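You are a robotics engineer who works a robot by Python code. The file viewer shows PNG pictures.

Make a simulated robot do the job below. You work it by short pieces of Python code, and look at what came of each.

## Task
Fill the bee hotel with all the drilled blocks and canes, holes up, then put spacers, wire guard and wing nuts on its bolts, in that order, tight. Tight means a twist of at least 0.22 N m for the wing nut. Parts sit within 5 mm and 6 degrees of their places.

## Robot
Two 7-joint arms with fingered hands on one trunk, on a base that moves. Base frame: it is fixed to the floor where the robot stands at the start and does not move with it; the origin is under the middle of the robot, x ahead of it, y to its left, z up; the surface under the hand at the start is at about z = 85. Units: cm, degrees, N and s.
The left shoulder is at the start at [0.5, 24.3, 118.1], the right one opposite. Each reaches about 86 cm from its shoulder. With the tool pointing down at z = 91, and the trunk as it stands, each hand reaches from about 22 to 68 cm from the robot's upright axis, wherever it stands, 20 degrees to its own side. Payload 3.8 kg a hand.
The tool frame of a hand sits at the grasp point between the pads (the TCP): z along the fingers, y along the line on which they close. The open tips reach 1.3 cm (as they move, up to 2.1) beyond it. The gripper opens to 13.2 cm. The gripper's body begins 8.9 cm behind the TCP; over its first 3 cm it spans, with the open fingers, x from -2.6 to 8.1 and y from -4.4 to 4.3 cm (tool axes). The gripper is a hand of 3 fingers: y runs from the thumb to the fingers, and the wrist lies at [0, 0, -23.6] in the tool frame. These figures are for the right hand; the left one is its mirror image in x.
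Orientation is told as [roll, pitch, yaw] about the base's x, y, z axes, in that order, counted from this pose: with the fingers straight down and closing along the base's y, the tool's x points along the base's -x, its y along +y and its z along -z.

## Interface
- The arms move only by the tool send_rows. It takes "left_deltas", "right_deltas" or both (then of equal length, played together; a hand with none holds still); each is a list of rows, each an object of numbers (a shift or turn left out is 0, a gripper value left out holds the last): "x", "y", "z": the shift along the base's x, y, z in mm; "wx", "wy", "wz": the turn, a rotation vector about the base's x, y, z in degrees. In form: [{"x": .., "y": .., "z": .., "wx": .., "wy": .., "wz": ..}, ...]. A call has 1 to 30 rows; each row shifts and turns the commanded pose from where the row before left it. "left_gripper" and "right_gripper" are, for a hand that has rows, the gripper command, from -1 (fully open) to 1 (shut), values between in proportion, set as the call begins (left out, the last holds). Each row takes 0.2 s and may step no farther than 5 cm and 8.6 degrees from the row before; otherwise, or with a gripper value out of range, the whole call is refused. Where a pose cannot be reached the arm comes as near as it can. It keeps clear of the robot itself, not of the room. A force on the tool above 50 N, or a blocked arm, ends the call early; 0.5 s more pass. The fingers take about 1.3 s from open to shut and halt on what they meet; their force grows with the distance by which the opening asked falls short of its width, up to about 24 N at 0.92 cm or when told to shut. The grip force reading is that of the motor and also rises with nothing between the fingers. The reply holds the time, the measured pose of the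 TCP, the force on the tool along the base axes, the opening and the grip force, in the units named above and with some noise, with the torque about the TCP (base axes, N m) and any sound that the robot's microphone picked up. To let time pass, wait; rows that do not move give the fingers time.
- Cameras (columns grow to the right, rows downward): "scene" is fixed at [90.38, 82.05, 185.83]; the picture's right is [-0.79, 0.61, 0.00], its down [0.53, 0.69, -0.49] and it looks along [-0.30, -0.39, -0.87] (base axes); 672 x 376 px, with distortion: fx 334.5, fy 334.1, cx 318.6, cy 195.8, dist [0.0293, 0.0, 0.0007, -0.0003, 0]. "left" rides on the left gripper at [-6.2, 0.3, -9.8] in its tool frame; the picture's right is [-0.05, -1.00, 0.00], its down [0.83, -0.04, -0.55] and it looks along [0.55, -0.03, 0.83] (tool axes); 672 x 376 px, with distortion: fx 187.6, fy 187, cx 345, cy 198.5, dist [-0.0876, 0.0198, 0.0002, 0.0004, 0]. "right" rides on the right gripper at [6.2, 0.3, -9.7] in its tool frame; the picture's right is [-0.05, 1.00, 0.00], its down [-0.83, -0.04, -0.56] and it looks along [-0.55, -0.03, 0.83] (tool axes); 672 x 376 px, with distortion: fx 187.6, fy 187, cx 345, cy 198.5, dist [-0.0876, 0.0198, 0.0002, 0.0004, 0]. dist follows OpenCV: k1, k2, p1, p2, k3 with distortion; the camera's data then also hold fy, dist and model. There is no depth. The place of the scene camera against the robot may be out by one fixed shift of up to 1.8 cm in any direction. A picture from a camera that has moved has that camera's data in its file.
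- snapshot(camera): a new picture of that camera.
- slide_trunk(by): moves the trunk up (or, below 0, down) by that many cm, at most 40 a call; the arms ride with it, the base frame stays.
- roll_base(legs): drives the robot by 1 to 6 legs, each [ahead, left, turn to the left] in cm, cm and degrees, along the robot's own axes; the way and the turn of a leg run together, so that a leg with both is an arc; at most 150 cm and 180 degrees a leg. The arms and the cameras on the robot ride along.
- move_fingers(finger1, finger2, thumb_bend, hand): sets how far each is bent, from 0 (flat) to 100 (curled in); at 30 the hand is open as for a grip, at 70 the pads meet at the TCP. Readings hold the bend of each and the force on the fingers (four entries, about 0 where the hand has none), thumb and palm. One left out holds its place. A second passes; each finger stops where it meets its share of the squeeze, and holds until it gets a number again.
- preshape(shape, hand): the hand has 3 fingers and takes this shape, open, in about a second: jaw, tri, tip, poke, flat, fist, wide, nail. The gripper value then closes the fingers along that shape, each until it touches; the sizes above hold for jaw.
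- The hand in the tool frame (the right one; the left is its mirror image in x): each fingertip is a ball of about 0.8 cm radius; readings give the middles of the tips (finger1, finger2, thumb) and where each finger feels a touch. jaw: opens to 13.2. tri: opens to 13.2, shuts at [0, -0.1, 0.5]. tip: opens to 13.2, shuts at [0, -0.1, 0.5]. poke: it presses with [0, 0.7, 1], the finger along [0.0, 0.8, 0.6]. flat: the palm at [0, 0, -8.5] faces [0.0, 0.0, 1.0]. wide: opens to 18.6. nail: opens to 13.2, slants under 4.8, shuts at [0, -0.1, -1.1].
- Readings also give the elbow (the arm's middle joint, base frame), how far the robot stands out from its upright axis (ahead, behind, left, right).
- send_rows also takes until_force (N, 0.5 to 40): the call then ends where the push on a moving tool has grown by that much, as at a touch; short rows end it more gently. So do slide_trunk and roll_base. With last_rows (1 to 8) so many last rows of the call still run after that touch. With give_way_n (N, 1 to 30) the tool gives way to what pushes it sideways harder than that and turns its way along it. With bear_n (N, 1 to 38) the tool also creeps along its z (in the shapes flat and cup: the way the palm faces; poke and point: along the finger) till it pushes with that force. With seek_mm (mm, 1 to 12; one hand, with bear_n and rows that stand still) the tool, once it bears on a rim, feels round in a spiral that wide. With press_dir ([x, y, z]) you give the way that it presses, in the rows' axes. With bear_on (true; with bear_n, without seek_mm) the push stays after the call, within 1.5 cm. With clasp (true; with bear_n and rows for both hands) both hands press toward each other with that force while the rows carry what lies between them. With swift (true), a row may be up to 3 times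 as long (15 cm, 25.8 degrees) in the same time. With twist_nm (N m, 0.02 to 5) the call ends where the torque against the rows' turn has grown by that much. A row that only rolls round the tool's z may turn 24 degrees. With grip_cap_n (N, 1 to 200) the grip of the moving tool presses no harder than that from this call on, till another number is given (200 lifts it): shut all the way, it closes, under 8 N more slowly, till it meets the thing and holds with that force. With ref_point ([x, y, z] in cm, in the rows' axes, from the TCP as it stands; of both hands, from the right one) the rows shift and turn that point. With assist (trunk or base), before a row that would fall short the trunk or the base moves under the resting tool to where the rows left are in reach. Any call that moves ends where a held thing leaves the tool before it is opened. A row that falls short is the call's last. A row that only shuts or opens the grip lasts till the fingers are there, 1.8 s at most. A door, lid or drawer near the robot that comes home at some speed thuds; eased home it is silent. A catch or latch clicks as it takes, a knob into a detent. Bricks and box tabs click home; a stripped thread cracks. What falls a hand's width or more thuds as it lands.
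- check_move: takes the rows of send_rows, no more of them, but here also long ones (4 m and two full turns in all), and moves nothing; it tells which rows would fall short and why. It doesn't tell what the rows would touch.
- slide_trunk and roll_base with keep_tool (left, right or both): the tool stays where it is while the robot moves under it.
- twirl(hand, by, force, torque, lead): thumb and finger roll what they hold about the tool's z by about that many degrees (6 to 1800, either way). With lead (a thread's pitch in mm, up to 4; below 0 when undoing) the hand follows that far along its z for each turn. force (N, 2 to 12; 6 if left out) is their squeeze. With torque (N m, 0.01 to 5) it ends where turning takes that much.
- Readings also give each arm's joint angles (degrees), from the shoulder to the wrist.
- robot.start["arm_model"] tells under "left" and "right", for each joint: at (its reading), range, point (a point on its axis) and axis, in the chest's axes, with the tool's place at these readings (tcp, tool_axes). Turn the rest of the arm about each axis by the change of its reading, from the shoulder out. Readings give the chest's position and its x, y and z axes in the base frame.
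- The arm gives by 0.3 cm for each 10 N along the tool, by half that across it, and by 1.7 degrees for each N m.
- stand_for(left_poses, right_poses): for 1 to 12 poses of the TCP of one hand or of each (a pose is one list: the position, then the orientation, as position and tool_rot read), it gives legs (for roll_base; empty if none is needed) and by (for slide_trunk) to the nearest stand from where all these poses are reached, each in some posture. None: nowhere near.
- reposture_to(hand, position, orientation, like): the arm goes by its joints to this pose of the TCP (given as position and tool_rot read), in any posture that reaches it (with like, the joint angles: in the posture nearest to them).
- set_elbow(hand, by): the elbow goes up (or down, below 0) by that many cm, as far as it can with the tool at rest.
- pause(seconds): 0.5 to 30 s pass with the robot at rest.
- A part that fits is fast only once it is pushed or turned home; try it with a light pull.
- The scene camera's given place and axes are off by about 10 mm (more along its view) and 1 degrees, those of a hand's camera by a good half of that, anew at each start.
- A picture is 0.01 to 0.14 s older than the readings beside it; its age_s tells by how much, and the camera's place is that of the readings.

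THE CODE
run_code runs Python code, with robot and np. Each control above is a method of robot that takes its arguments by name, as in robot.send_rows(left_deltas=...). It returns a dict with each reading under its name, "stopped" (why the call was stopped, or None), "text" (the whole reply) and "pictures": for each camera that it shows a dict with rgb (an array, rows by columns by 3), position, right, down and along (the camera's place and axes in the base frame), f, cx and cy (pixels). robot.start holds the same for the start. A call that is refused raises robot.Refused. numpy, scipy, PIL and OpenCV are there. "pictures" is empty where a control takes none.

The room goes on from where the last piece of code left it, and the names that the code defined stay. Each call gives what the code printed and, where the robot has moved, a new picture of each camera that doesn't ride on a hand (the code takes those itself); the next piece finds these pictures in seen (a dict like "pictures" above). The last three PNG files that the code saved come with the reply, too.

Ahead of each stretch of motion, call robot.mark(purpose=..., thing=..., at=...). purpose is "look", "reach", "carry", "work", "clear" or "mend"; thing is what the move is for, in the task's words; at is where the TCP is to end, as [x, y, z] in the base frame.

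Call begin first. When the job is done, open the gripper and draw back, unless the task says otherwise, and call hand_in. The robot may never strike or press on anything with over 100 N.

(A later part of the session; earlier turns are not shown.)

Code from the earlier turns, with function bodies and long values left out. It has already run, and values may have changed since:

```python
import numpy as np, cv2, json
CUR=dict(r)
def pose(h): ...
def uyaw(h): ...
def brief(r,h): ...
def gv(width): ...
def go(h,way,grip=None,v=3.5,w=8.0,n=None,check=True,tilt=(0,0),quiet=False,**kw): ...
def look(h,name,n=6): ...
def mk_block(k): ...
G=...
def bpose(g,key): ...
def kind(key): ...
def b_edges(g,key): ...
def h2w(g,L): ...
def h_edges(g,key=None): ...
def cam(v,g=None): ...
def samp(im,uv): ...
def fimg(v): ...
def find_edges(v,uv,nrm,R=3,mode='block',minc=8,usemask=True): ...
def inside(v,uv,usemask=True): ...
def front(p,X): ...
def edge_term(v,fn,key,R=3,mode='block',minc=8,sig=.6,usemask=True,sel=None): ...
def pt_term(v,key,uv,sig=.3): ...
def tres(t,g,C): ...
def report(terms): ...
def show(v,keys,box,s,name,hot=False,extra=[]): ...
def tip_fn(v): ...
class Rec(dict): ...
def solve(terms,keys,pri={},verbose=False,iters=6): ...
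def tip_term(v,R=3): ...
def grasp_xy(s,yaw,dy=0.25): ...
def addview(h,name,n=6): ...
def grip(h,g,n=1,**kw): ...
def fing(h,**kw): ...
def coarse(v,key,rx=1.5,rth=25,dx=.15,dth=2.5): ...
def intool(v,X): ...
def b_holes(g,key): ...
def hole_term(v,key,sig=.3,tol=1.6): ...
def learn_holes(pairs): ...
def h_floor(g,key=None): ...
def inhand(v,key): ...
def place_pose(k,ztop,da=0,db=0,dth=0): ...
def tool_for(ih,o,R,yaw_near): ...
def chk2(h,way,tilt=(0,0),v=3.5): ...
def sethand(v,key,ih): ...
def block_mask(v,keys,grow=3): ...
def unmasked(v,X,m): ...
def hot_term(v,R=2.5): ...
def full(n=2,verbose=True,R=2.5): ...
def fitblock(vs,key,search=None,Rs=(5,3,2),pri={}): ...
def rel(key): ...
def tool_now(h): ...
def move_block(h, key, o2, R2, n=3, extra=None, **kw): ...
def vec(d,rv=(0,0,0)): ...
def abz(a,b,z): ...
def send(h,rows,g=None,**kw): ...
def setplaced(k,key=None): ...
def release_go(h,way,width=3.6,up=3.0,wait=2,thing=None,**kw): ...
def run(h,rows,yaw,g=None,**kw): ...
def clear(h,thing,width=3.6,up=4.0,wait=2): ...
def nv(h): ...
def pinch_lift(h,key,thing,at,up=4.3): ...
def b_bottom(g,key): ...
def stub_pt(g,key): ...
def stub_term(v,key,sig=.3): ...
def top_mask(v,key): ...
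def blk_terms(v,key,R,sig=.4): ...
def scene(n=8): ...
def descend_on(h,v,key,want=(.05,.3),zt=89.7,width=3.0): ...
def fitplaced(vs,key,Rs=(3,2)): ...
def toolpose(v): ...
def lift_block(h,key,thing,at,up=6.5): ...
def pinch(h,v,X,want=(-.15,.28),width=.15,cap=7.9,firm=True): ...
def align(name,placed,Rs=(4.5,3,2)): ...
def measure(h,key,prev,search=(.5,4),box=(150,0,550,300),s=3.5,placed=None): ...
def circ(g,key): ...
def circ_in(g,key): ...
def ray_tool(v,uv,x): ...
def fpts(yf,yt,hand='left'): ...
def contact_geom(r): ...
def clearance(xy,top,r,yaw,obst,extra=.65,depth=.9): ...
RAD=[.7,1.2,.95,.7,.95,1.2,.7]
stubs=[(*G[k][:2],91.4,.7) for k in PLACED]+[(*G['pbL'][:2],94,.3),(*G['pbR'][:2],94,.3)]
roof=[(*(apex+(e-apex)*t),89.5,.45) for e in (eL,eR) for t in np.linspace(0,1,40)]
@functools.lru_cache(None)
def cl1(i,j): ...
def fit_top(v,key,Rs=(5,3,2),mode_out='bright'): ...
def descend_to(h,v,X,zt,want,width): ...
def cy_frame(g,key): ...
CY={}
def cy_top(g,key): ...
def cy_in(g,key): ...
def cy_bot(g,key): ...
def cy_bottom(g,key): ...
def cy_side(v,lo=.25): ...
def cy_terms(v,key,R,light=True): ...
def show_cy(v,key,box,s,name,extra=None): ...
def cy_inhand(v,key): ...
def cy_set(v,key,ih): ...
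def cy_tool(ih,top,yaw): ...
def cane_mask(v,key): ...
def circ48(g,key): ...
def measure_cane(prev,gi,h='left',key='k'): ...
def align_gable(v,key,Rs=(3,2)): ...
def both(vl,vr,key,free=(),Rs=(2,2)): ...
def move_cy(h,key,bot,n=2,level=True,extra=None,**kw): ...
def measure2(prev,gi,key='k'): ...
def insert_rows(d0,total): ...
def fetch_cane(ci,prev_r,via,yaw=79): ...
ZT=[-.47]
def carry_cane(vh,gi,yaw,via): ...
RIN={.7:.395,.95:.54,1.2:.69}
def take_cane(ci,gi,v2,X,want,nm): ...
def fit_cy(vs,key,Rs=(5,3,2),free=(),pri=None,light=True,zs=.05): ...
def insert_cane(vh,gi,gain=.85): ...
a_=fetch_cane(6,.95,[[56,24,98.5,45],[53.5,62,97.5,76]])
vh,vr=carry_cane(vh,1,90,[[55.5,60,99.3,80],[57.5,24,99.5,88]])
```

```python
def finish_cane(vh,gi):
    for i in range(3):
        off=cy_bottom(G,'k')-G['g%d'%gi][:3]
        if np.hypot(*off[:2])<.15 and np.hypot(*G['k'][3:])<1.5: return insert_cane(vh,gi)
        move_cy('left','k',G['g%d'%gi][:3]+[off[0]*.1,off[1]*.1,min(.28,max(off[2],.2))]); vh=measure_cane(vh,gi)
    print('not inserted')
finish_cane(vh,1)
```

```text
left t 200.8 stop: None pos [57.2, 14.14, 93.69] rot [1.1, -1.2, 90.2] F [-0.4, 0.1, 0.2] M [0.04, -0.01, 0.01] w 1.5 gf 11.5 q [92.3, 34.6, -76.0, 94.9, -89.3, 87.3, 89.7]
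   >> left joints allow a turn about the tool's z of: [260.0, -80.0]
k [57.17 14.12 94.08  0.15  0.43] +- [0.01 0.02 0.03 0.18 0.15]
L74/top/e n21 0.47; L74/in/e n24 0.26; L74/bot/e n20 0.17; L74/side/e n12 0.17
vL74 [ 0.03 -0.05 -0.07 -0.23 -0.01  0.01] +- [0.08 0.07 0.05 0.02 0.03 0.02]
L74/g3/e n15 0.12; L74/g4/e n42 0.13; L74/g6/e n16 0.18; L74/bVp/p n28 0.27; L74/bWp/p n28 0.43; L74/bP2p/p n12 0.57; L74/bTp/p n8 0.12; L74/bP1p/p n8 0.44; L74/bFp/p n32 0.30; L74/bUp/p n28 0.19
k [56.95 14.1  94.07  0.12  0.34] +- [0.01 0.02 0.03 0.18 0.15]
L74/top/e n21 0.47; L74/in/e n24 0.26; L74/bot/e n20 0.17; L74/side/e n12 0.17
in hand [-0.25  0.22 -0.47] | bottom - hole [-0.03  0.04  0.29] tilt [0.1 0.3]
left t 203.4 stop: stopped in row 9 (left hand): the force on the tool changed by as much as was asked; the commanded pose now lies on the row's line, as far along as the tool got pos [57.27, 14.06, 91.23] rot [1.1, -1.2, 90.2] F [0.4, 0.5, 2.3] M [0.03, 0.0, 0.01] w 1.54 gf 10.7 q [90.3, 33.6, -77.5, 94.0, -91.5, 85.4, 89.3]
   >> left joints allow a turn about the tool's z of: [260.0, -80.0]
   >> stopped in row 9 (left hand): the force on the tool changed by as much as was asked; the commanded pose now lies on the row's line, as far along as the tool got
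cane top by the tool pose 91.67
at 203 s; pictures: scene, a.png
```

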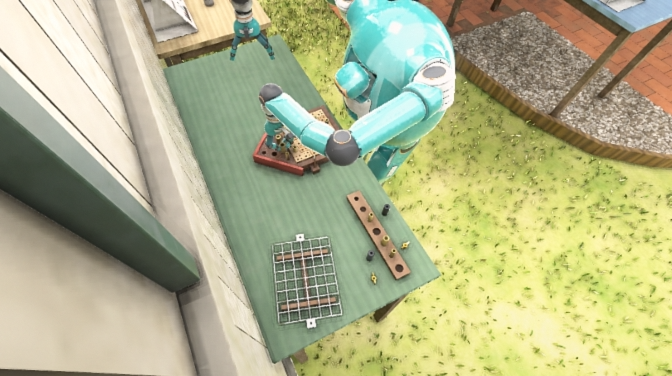

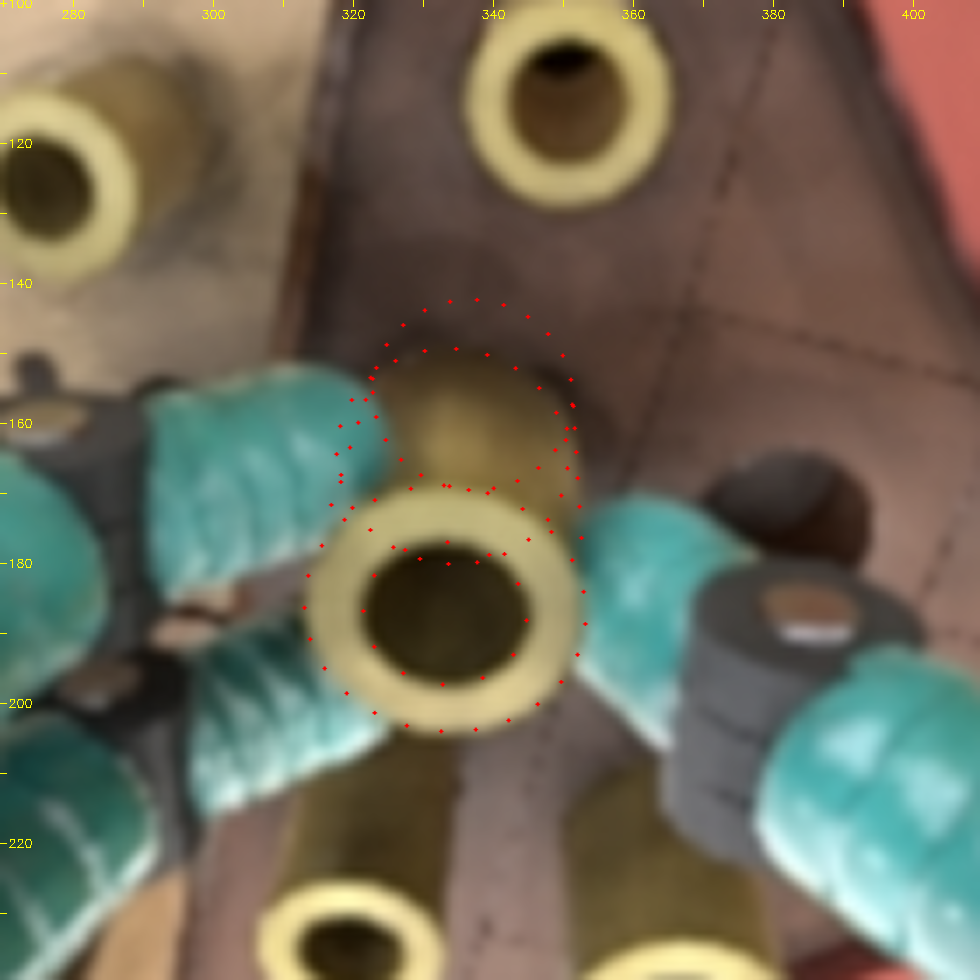

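```python
def carry_cane(vh,gi,yaw,via):
    w_,tl=cy_tool(cy_inhand(vh,'k'),[G['g%d'%gi][0],G['g%d'%gi][1]+.15,88.4+G['L'][0]+.55],yaw); print(np.round(w_,2),np.round(tl,1))
    go('left',via+[[w_[0],w_[1]+.3,w_[2]+3.5,yaw],w_],tilt=tl); return measure2(vh,gi)
FILLED=[5,0,2,1]
a_=fetch_cane(2,1.2,[[56.5,24,98.5,88],[51.5,46,97.5,80]])
vh=take_cane(2,3,*a_)
vh,vr=carry_cane(vh,3,120,[[54,43,99.3,87],[56.5,17,99.6,113]])
```

```text
left t 205.6 stop: None pos [57.28, 14.06, 95.12] rot [1.0, -1.2, 90.2] F [-0.3, -0.1, 0.1] M [0.0, 0.01, -0.02] w 2.84 gf 0.0 q [93.5, 35.0, -75.0, 94.8, -88.0, 88.5, 89.5]
   >> left joints allow a turn about the tool's z of: [260.0, -80.0]
left t 208.4 stop: None pos [49.65, 54.0, 94.26] rot [-0.1, -0.1, 79.4] F [-0.6, 0.2, 0.3] M [0.02, 0.02, 0.03] w 2.71 gf 0.0 q [64.5, 111.2, -69.7, 133.8, -83.9, 68.3, 39.3]
   >> left joints allow a turn about the tool's z of: [210.0, -130.0]
hover [-0.1   0.26  3.31] [ 0.05 -0.06 -0.  ]
left t 209.6 stop: None pos [49.79, 53.88, 90.63] rot [0.1, -0.2, 79.0] F [-0.3, 0.7, 0.6] M [0.02, 0.0, 0.0] w 2.25 gf 0.0 q [60.4, 107.6, -72.1, 133.1, -90.2, 64.2, 41.6]
   >> left joints allow a turn about the tool's z of: [210.0, -130.0]
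at grip [-0.15  0.28 -0.42]
left t 211.3 stop: None pos [49.8, 53.89, 90.64] rot [0.1, -0.2, 79.0] F [0.1, 0.6, -0.2] M [-0.02, 0.02, 0.03] w 0.16 gf 6.7 q [60.4, 107.7, -72.1, 133.1, -90.2, 64.2, 41.6]
   >> left joints allow a turn about the tool's z of: [210.0, -130.0]
[[-1.24, 0.77, 0.5], [1.17, 1.22, 0.45], [-0.02, -0.92, 0.42]] [2.5, 4.5, 0.1, 0.0, 5.2, 0.0]
left t 213.3 stop: None pos [49.71, 53.78, 97.9] rot [0.0, -0.2, 79.0] F [0.1, -0.6, 0.1] M [0.01, 0.0, 0.01] w 0.11 gf 7.4 q [66.4, 113.5, -65.0, 133.7, -78.3, 72.9, 37.2]
   >> left joints allow a turn about the tool's z of: [210.0, -130.0]
[[-1.18, 0.71, 0.47], [1.17, 1.22, 0.45], [-0.02, -0.92, 0.42]] [3.6, 5.8, 0.0, 0.0, 6.8, 0.0]
k [49.36 53.67 98.26  1.22 -1.7 ] +- [0.01 0.02 0.04 0.21 0.17]
L78/top/e n21 0.24; L78/in/e n24 0.10; L78/bot/e n16 0.17; L78/side/e n6 0.20
in hand [ 0.05  0.42 -0.45]
[ 55.72   6.22  93.86 120.  ] [-2.   0.6]
left t 217.1 stop: None pos [55.67, 6.29, 93.86] rot [1.7, 1.7, 120.4] F [0.1, 0.8, -0.7] M [0.01, 0.02, 0.0] w 0.14 gf 8.2 q [95.1, 24.0, -76.0, 86.1, -90.0, 84.4, 121.9]
   >> left joints allow a turn about the tool's z of: [290.0, -50.0]
k [55.59  5.84 94.18 -0.66  0.92] +- [0.01 0.03 0.04 0.19 0.2 ]
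L79/top/e n19 0.29; L79/in/e n24 0.13; L79/bot/e n17 0.19; L79/side/e n3 0.36
vL79 [-0.01  0.04 -0.02 -0.14 -0.06 -0.13] +- [0.09 0.08 0.07 0.03 0.03 0.02]
L79/g4/e n44 0.15; L79/g6/e n48 0.17; L79/bWp/p n2 0.59; L79/bTp/p n28 0.36; L79/bP1p/p n30 0.31; L79/bUp/p n10 0.11
k [55.4   5.86 94.26 -0.66  0.95] +- [0.01 0.03 0.04 0.19 0.2 ]
L79/top/e n19 0.29; L79/in/e n24 0.13; L79/bot/e n17 0.19; L79/side/e n3 0.35
in hand [ 0.04  0.38 -0.49] | bottom - hole [-0.07 -0.03  0.49] tilt [-0.7  0.9]
at 217 s; pictures: scene, b.png, a.png, c.png
```

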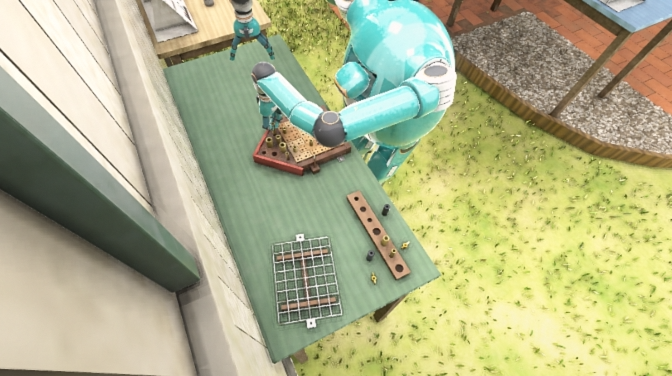

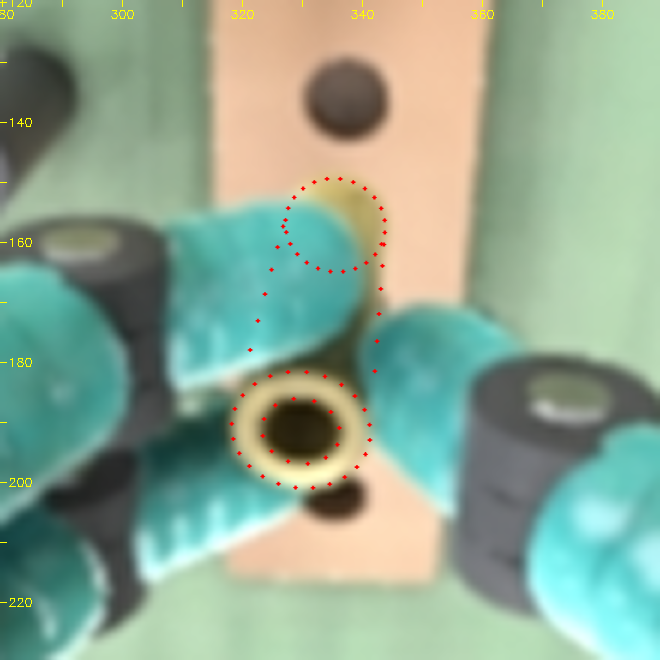

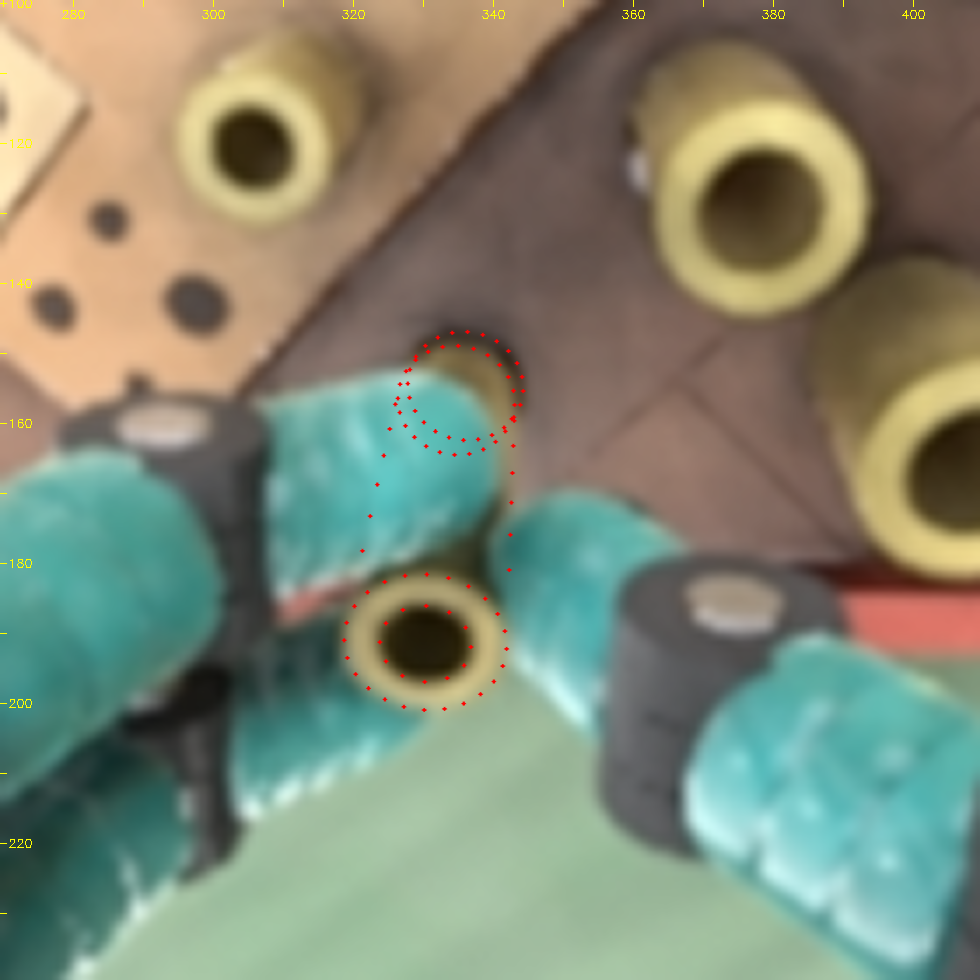

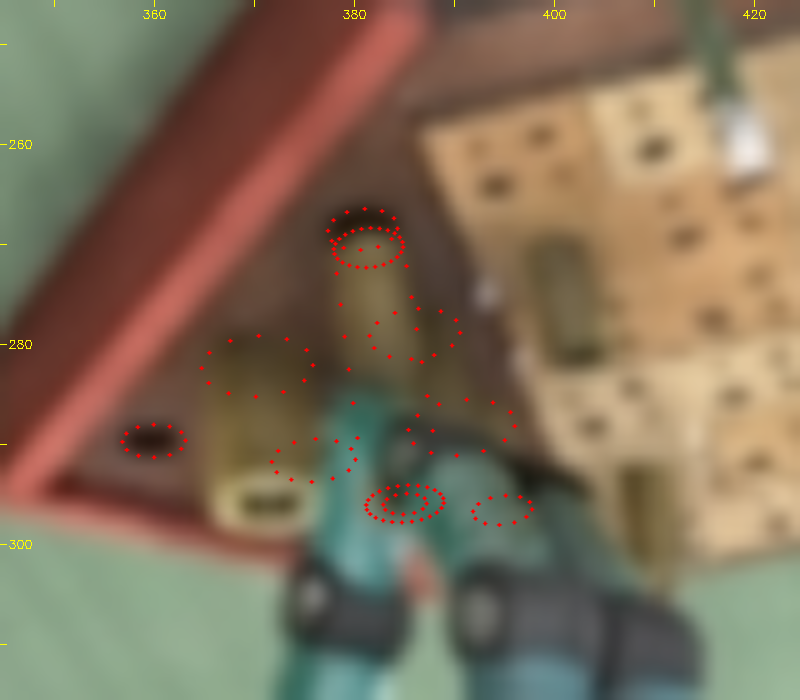

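```python
finish_cane(vh,3)
```

```text
left t 219.8 stop: stopped in row 9 (left hand): the force on the tool changed by as much as was asked; the commanded pose now lies on the row's line, as far along as the tool got pos [55.67, 6.25, 91.12] rot [1.7, 1.7, 120.4] F [0.3, 0.0, 1.7] M [-0.05, -0.01, 0.01] w 0.23 gf 7.7 q [92.9, 23.0, -77.7, 85.2, -92.1, 82.2, 121.5]
   >> left joints allow a turn about the tool's z of: [290.0, -50.0]
   >> stopped in row 9 (left hand): the force on the tool changed by as much as was asked; the commanded pose now lies on the row's line, as far along as the tool got
cane top by the tool pose 91.55
at 220 s; pictures: scene, a.png
```

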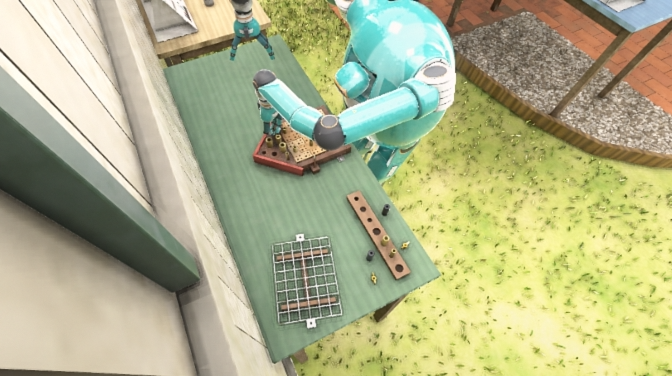

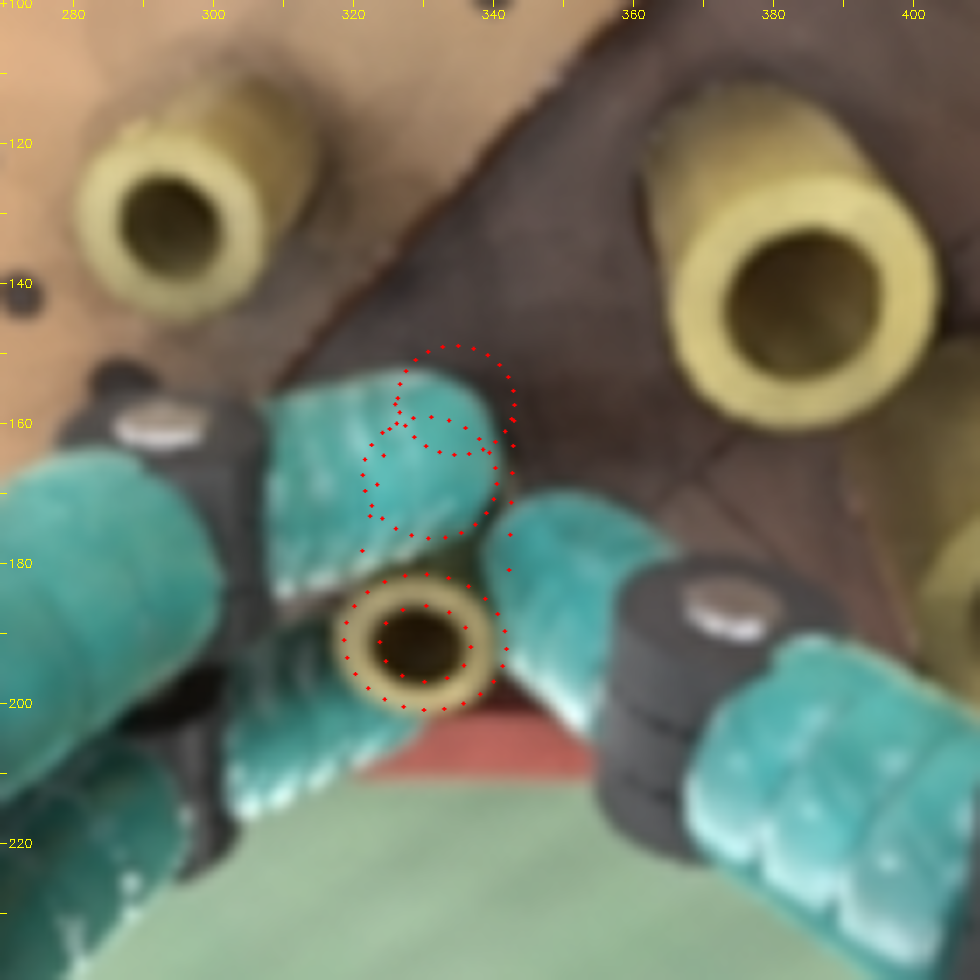

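```python
FILLED=[5,0,2,1,3]
yy=np.arange(-90,160,10)
def cl(i,filled): return np.array([clearance(G['g%d'%i][:2],91.6,RAD[i],y,stubs+roof+[(*G['g%d'%j][:2],91.6,RAD[j]) for j in filled],depth=.95) for y in yy]).round(2)
print(dict(zip(yy.tolist(),cl(6,FILLED).tolist()))); print(dict(zip(yy.tolist(),cl(4,FILLED+[6]).tolist())))
a_=fetch_cane(5,.7,[[56,20,98.5,110],[53,58,97.5,82]])
vh=take_cane(5,6,*a_)
```

```text
{-90: -0.32, -80: -0.6, -70: -0.76, -60: -0.72, -50: -0.54, -40: -0.2, -30: 0.25, -20: 0.37, -10: 0.37, 0: 0.39, 10: 0.43, 20: 0.5, 30: 0.49, 40: 0.49, 50: 0.22, 60: -0.13, 70: -0.5, 80: -0.7, 90: -0.72, 100: -0.58, 110: -0.28, 120: -0.37, 130: -0.65, 140: -0.73, 150: -0.66}
{-90: -0.96, -80: -0.78, -70: -0.31, -60: 0.18, -50: 0.51, -40: 0.18, -30: -0.26, -20: -0.54, -10: -0.6, 0: -0.51, 10: -0.19, 20: -0.11, 30: -0.46, 40: -0.87, 50: -1.08, 60: -1.08, 70: -0.85, 80: -0.61, 90: -0.79, 100: -1.08, 110: -1.08, 120: -0.93, 130: -0.53, 140: -0.61, 150: -0.62}
left t 222.1 stop: None pos [55.68, 6.29, 95.04] rot [1.7, 1.7, 120.4] F [0.1, 0.4, -0.2] M [0.04, 0.01, -0.01] w 1.74 gf 0.0 q [96.0, 24.4, -75.3, 86.1, -89.0, 85.3, 121.8]
   >> left joints allow a turn about the tool's z of: [290.0, -50.0]
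left t 226.2 stop: None pos [52.48, 67.49, 94.27] rot [0.0, -0.1, 78.9] F [0.0, 0.2, 0.7] M [-0.03, -0.03, 0.01] w 2.84 gf 0.0 q [60.0, 118.7, -75.8, 113.7, -74.3, 63.2, 7.4]
   >> left joints allow a turn about the tool's z of: [180.0, -160.0]
hover [0.11 0.38 3.19] [-0.03 -0.05 -0.  ]
left t 227.2 stop: None pos [52.24, 67.12, 90.6] rot [0.1, -0.2, 78.9] F [-0.1, -0.2, 0.1] M [-0.01, -0.01, -0.02] w 2.28 gf 0.0 q [57.0, 115.7, -77.9, 113.9, -77.7, 58.0, 9.8]
   >> left joints allow a turn about the tool's z of: [180.0, -160.0]
at grip [-0.21  0.23 -0.42]
left t 229.3 stop: None pos [52.24, 67.11, 90.62] rot [0.1, -0.2, 78.9] F [0.1, 0.1, 0.0] M [0.03, 0.01, 0.06] w 0.45 gf 6.1 q [57.0, 115.8, -77.9, 113.9, -77.7, 58.0, 9.8]
   >> left joints allow a turn about the tool's z of: [180.0, -160.0]
[[-1.23, 1.09, 0.48], [1.14, 0.55, 0.44], [-0.01, -1.02, 0.34]] [3.8, 1.9, 0.1, 0.1, 4.3, 0.0]
left t 231.5 stop: None pos [52.3, 67.08, 98.0] rot [0.0, -0.2, 78.9] F [0.4, 0.9, -0.1] M [-0.01, -0.01, -0.01] w 0.25 gf 7.8 q [65.9, 120.8, -75.5, 114.3, -72.6, 69.5, 7.5]
   >> left joints allow a turn about the tool's z of: [180.0, -160.0]
[[-1.23, 1.09, 0.48], [1.2, 0.36, 0.46], [0.0, -0.89, 0.35]] [7.0, 2.7, 0.0, 0.0, 6.0, 0.0]
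k [51.92 67.19 98.35 -0.79 -3.72] +- [0.01 0.02 0.04 0.19 0.15]
L84/top/e n18 0.46; L84/in/e n24 0.16; L84/bot/e n23 0.11; L84/side/e n9 0.32
in hand [-0.31  0.38 -0.46]
at 231 s; pictures: scene, b.png
```

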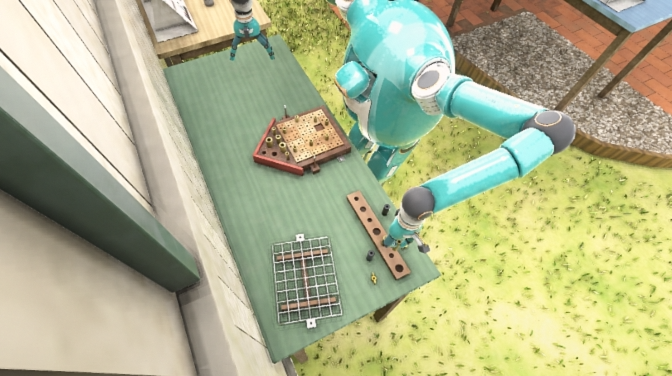

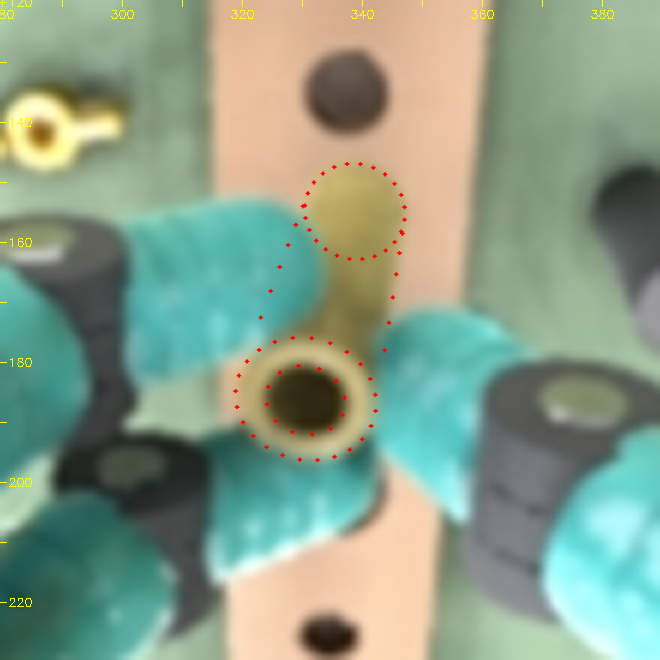

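```python
vh,vr=carry_cane(vh,6,25,[[56,55,99.5,68],[62,21,99.6,32]]); print(CUR['left_fingertips'],CUR['left_finger forces'])
```

```text
[63.13 10.44 93.85 25.  ] [3.6 1.6]
left t 235.6 stop: None pos [63.07, 10.34, 93.92] rot [3.8, -0.1, 25.1] F [0.1, 0.2, 0.3] M [-0.02, 0.02, 0.0] w 0.21 gf 8.3 q [93.7, 23.7, -74.2, 71.0, -90.8, 91.5, 11.5]
   >> left joints allow a turn about the tool's z of: [180.0, -160.0]
k [62.98 10.85 94.22 -0.66 -0.16] +- [0.02 0.01 0.04 0.16 0.19]
L85/top/e n16 0.46; L85/in/e n24 0.19; L85/bot/e n22 0.28; L85/side/e n11 1.23
vL85 [-0.03 -0.1   0.04  0.09 -0.08 -0.01] +- [0.08 0.08 0.08 0.03 0.03 0.04]
L85/g4/e n13 0.38; L85/g6/e n12 0.09; L85/bWp/p n18 0.14; L85/bTp/p n22 0.14; L85/bP1p/p n18 0.34; L85/bFp/p n8 0.19; L85/bUp/p n8 0.15
k [63.09 10.79 94.17 -0.71 -0.22] +- [0.02 0.01 0.04 0.16 0.19]
L85/top/e n16 0.46; L85/in/e n24 0.19; L85/bot/e n22 0.28; L85/side/e n11 1.25
in hand [-0.33  0.37 -0.46] | bottom - hole [-0.15 -0.02  0.43] tilt [-0.7 -0.2]
[[-1.23, 1.09, 0.48], [1.2, 0.36, 0.46], [0.0, -0.89, 0.35]] [7.9, 2.8, 0.0, 0.0, 6.3, 0.0]
at 236 s; pictures: scene, a.png, c.png
```

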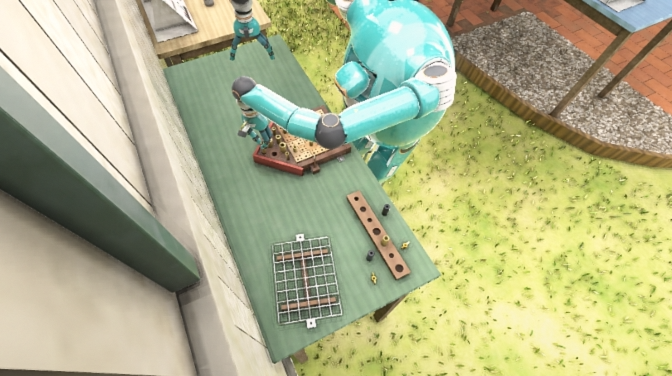

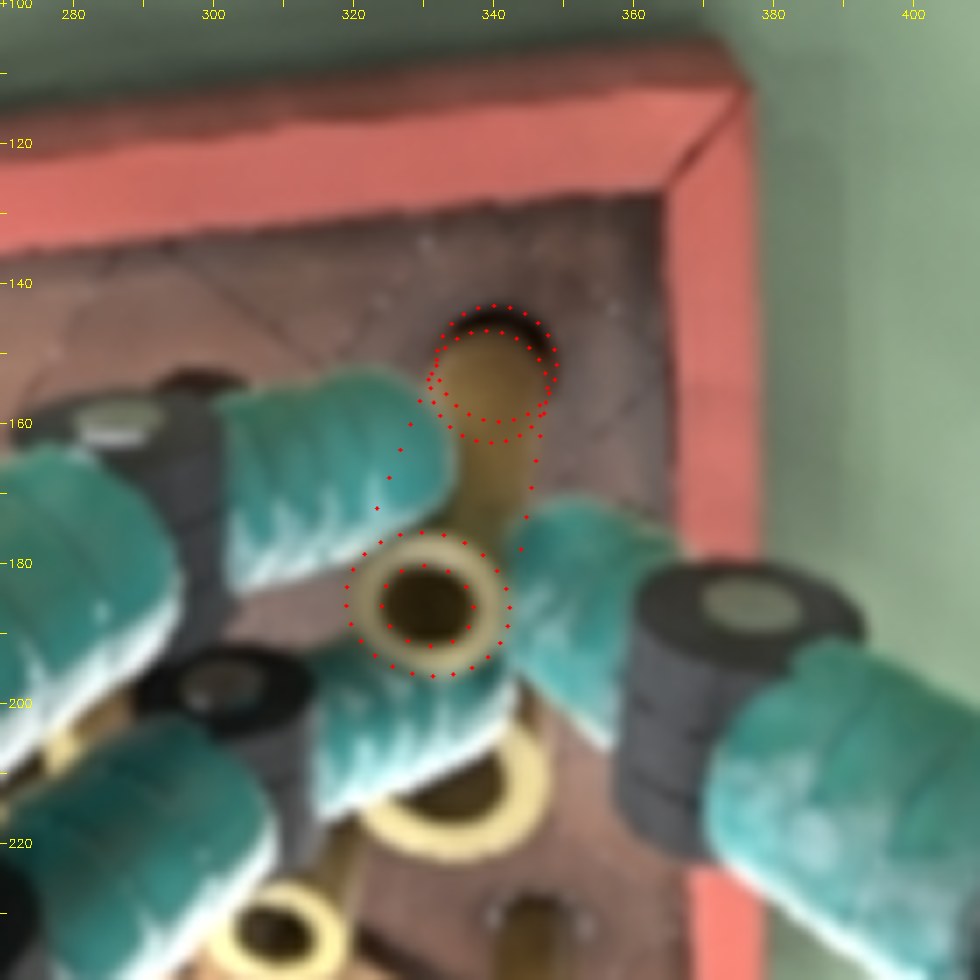

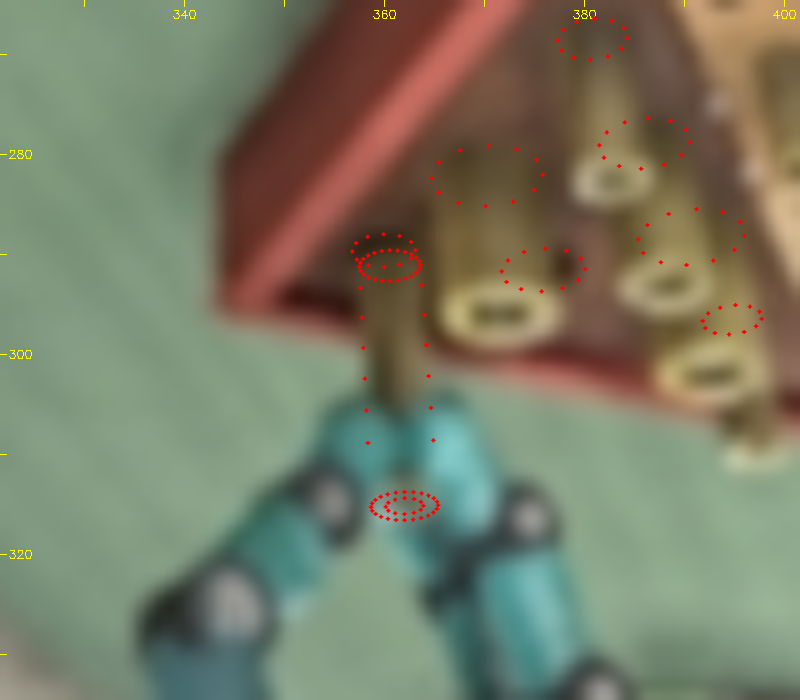

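```python
insert_cane(vh,6,gain=.9)
```

```text
left t 238.2 stop: stopped in row 9 (left hand): the force on the tool changed by as much as was asked; the commanded pose now lies on the row's line, as far along as the tool got pos [63.18, 10.28, 91.3] rot [3.7, -0.2, 25.1] F [0.1, -0.3, 0.0] M [0.03, 0.01, 0.0] w 0.2 gf 7.1 q [91.7, 22.6, -75.5, 69.8, -92.3, 89.4, 11.0]
   >> left joints allow a turn about the tool's z of: [180.0, -160.0]
   >> stopped in row 9 (left hand): the force on the tool changed by as much as was asked; the commanded pose now lies on the row's line, as far along as the tool got
cane top by the tool pose 91.62
at 238 s; pictures: scene, a.png
```

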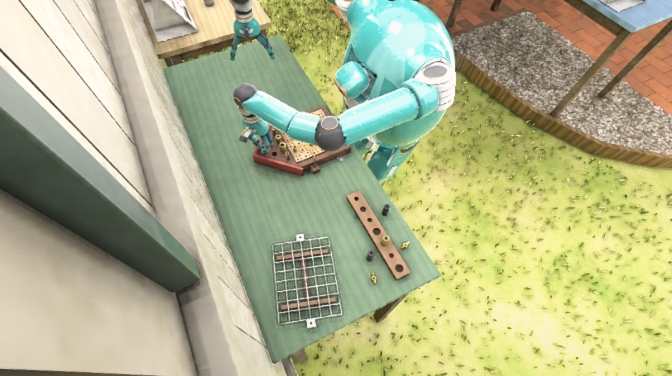

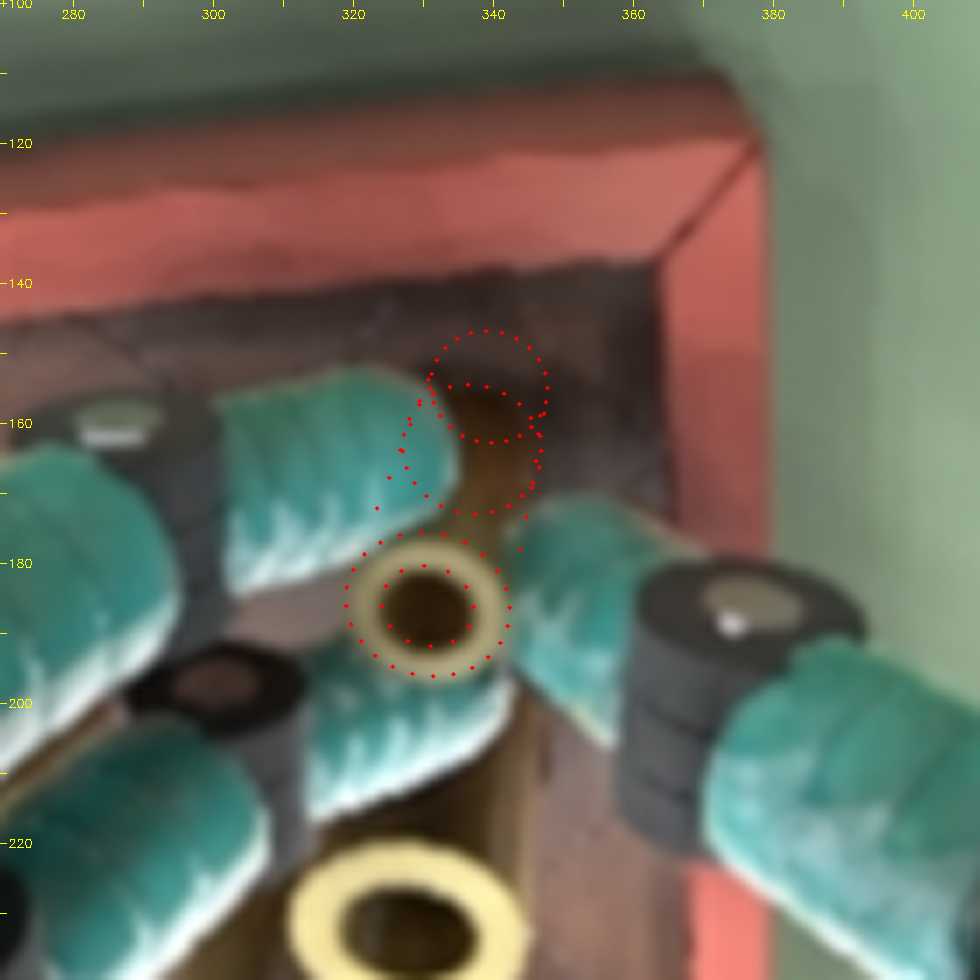

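```python
FILLED=[5,0,2,1,3,6]
a_=fetch_cane(4,.7,[[61,22,98.5,18],[53,55,97.5,-6]],yaw=-11)
vh=take_cane(4,4,*a_)
vh,vr=carry_cane(vh,4,-50,[[54,52,99.5,-18],[60,23,99.7,-45]]); print(CUR['left_fingertips'],CUR['left_finger forces'])
```

```text
left t 240.4 stop: None pos [63.13, 10.51, 95.18] rot [3.7, -0.2, 25.1] F [-0.2, 0.4, 0.9] M [0.04, -0.01, 0.0] w 1.69 gf 0.1 q [94.8, 24.3, -73.6, 71.2, -89.9, 92.6, 11.4]
   >> left joints allow a turn about the tool's z of: [180.0, -160.0]
left t 244.1 stop: None pos [51.24, 62.42, 94.33] rot [0.2, 0.2, -11.1] F [-0.3, -0.2, 0.7] M [0.01, -0.04, 0.01] w 3.4 gf 0.1 q [56.9, 117.7, -69.8, 122.2, -77.7, 63.5, -71.4]
   >> left joints allow a turn about the tool's z of: [100.0, -240.0]
hover [0.09 0.21 3.26] [-0.02 -0.05 -0.  ]
left t 245.3 stop: None pos [50.99, 62.34, 90.69] rot [0.3, 0.3, -11.1] F [-0.9, 0.2, -0.4] M [-0.02, 0.0, -0.01] w 3.0 gf 0.1 q [53.6, 114.7, -72.1, 122.2, -82.4, 58.6, -69.0]
   >> left joints allow a turn about the tool's z of: [100.0, -240.0]
at grip [-0.12  0.32 -0.41]
left t 247.0 stop: None pos [50.96, 62.37, 90.7] rot [0.3, 0.2, -11.1] F [-0.8, -0.2, 0.0] M [-0.02, 0.0, 0.04] w 1.2 gf 5.4 q [53.6, 114.8, -72.2, 122.2, -82.4, 58.5, -69.0]
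   >> left joints allow a turn about the tool's z of: [100.0, -240.0]
[[-1.15, 1.17, 0.49], [1.21, 1.36, 0.5], [-0.02, -1.45, 0.29]] [3.3, 3.3, 0.0, 0.0, 5.0, 0.0]
left t 248.9 stop: None pos [50.75, 62.44, 97.92] rot [0.3, 0.2, -11.1] F [-0.1, 0.1, -0.4] M [-0.01, -0.04, 0.01] w 1.06 gf 7.4 q [63.5, 120.9, -70.4, 123.0, -74.3, 68.9, -72.8]
   >> left joints allow a turn about the tool's z of: [100.0, -240.0]
[[-1.23, 0.95, 0.5], [1.21, 1.26, 0.52], [-0.02, -1.45, 0.29]] [3.7, 4.0, 0.0, 0.0, 6.0, 0.0]
k [50.76 62.7  98.33 -0.47 -0.76] +- [0.02 0.01 0.04 0.17 0.19]
L90/top/e n16 0.14; L90/in/e n24 0.09; L90/bot/e n18 0.13; L90/side/e n9 0.46
in hand [ 0.03  0.14 -0.43]
[ 60.42  13.54  93.9  -50.  ] [1.2 0.2]
left t 252.7 stop: None pos [60.74, 13.59, 93.89] rot [0.7, 1.2, -50.4] F [0.1, 0.1, 0.4] M [0.03, 0.05, -0.01] w 1.05 gf 8.4 q [89.6, 31.8, -71.5, 86.6, -93.1, 91.0, -57.4]
   >> left joints allow a turn about the tool's z of: [110.0, -230.0]
k [60.93 13.71 94.26 -0.27  0.36] +- [0.01 0.02 0.03 0.17 0.16]
L91/top/e n23 0.15; L91/in/e n24 0.10; L91/bot/e n20 0.13; L91/side/e n10 0.11
vL91 [ 0.09 -0.01 -0.08  0.08  0.14  0.05] +- [0.08 0.08 0.06 0.03 0.03 0.04]
L91/g4/e n13 0.14; L91/bWp/p n24 0.21; L91/bP2p/p n16 0.15; L91/bTp/p n18 0.10; L91/bP1p/p n24 0.44; L91/bFp/p n26 0.12; L91/bUp/p n18 0.16
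k [60.76 13.78 94.3  -0.23  0.47] +- [0.01 0.02 0.03 0.17 0.16]
L91/top/e n23 0.15; L91/in/e n24 0.10; L91/bot/e n20 0.12; L91/side/e n10 0.11
in hand [-0.    0.14 -0.46] | bottom - hole [0.21 0.25 0.53] tilt [-0.2  0.5]
[[-1.23, 0.95, 0.5], [1.21, 1.26, 0.52], [-0.02, -1.45, 0.29]] [4.0, 4.9, 0.0, 0.0, 6.5, 0.0]
at 253 s; pictures: scene, b.png, a.png, c.png
```

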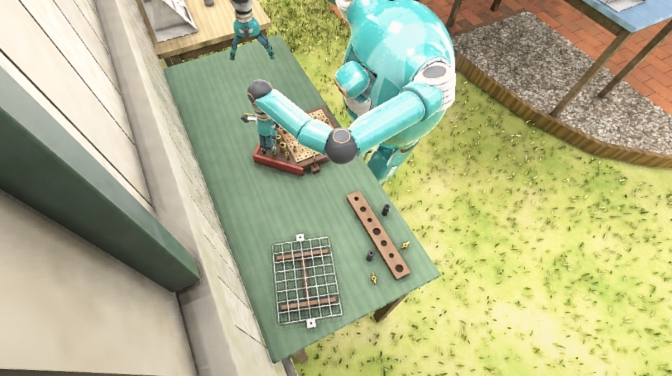

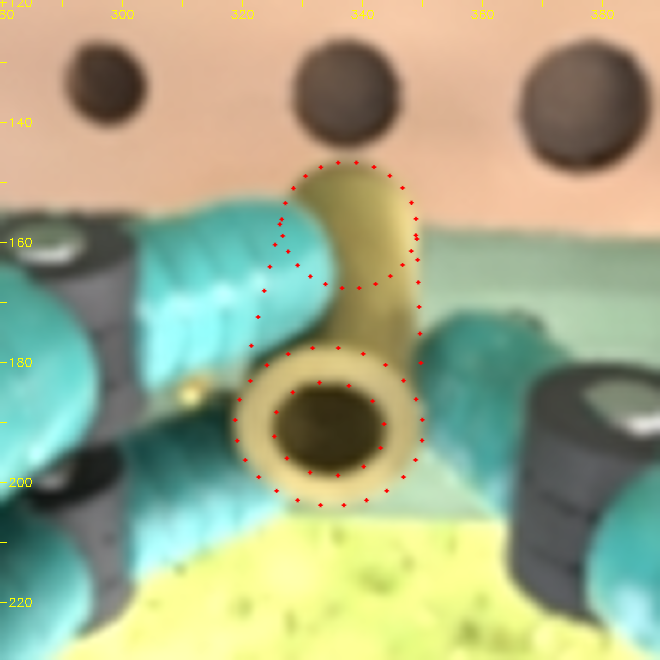

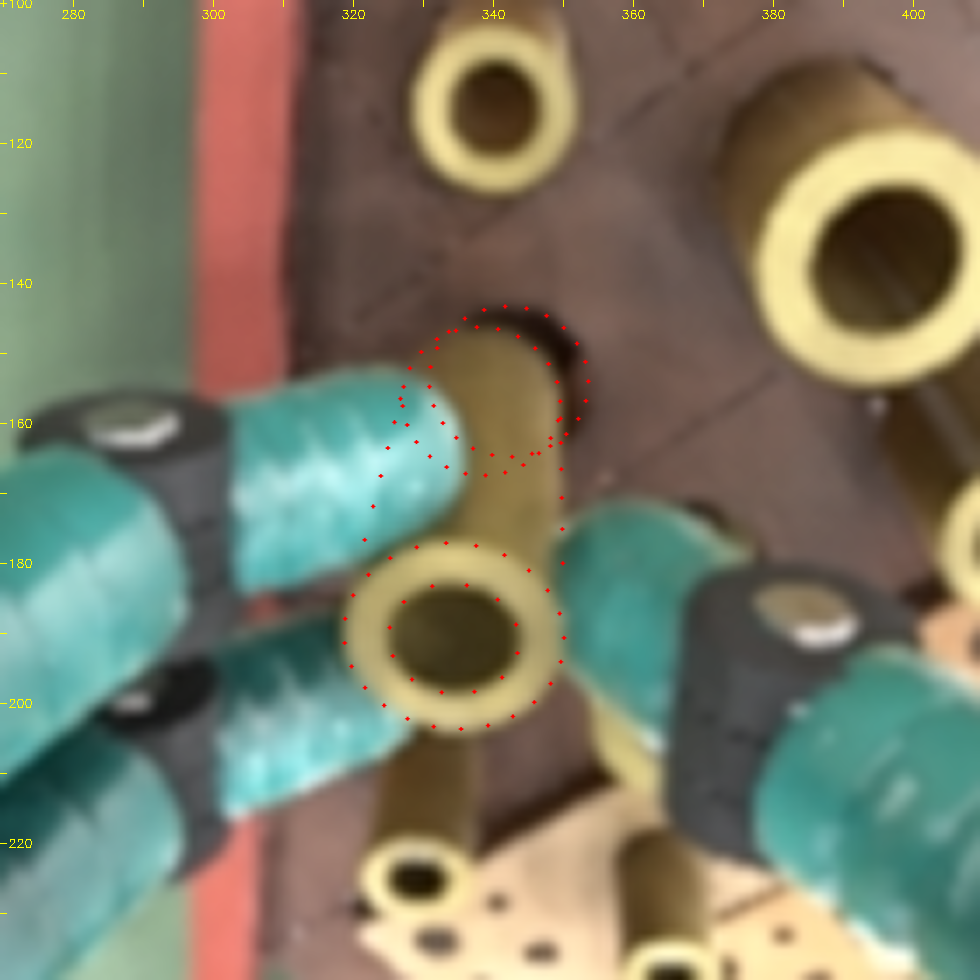

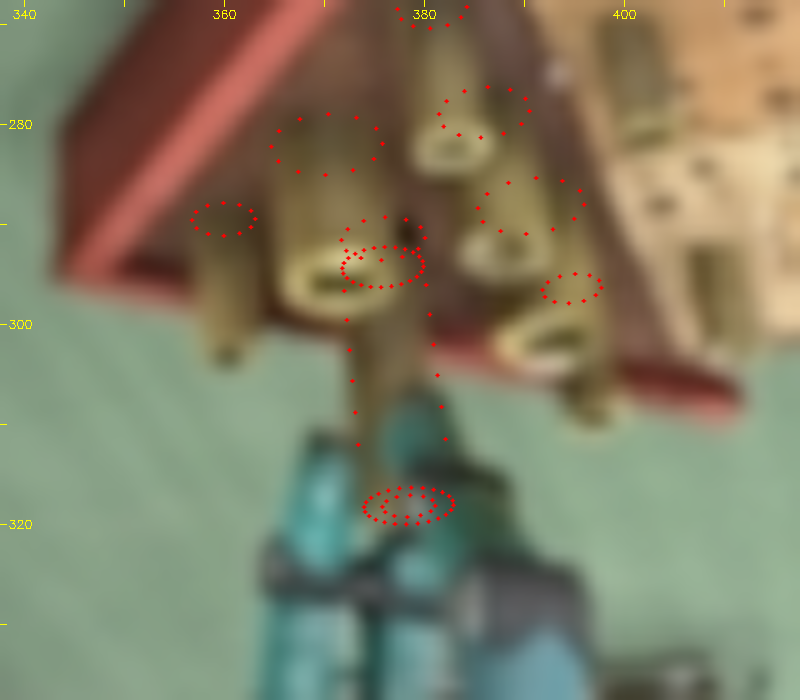

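```python
import inspect
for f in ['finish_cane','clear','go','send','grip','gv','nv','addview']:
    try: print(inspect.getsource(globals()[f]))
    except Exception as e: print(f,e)
r=finish_cane(vh,4)
print(pose('left'))
```

```text
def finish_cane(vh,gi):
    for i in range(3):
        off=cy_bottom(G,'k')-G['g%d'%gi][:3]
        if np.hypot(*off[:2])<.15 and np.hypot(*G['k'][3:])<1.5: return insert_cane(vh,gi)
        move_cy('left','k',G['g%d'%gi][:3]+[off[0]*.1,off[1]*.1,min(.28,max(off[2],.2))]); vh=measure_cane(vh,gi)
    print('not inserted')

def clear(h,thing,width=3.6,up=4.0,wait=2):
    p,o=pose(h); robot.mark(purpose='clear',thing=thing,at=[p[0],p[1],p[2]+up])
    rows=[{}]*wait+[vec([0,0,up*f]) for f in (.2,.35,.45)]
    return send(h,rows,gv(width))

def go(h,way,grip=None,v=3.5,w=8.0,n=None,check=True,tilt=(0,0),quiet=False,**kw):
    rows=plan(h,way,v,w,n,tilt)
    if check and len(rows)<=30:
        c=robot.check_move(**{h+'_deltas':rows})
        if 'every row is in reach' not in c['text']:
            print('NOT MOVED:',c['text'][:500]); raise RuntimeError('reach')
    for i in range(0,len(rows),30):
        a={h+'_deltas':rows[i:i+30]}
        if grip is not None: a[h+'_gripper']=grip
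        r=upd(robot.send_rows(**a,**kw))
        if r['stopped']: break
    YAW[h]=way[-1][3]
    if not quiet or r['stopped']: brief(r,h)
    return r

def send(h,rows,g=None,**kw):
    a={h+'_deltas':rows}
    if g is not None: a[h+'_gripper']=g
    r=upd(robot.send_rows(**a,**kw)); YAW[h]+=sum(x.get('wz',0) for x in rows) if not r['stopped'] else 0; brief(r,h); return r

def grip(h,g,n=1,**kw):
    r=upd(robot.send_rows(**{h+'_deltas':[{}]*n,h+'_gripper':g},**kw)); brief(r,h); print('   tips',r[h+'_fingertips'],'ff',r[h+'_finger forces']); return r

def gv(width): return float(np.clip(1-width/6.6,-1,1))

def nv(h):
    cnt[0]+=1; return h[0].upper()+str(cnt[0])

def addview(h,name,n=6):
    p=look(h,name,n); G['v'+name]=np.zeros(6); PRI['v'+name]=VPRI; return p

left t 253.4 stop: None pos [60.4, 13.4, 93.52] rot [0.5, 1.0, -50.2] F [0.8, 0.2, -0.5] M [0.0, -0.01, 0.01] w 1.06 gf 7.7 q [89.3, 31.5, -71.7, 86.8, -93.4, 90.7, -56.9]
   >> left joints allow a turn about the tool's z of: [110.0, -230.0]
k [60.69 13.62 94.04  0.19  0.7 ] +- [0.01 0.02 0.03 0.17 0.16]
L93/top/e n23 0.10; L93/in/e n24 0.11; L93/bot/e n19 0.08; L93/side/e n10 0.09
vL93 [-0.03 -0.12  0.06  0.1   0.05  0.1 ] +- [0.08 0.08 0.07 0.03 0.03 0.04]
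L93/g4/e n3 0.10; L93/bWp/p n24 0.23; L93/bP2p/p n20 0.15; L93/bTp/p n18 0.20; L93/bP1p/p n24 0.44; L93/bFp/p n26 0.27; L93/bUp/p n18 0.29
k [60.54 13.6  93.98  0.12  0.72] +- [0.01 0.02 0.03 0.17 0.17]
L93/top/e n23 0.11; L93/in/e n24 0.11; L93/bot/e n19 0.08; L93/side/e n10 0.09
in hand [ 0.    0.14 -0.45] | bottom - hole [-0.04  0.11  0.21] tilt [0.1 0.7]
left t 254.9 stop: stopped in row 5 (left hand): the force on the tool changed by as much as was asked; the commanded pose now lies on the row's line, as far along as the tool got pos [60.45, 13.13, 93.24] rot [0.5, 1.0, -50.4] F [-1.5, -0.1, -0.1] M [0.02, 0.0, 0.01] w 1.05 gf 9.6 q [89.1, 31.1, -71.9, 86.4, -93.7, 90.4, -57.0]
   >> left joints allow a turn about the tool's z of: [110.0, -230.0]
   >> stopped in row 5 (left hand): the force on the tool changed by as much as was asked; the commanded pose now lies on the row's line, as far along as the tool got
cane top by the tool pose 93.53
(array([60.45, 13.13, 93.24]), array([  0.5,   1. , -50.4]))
at 255 s; pictures: scene, a.png
```

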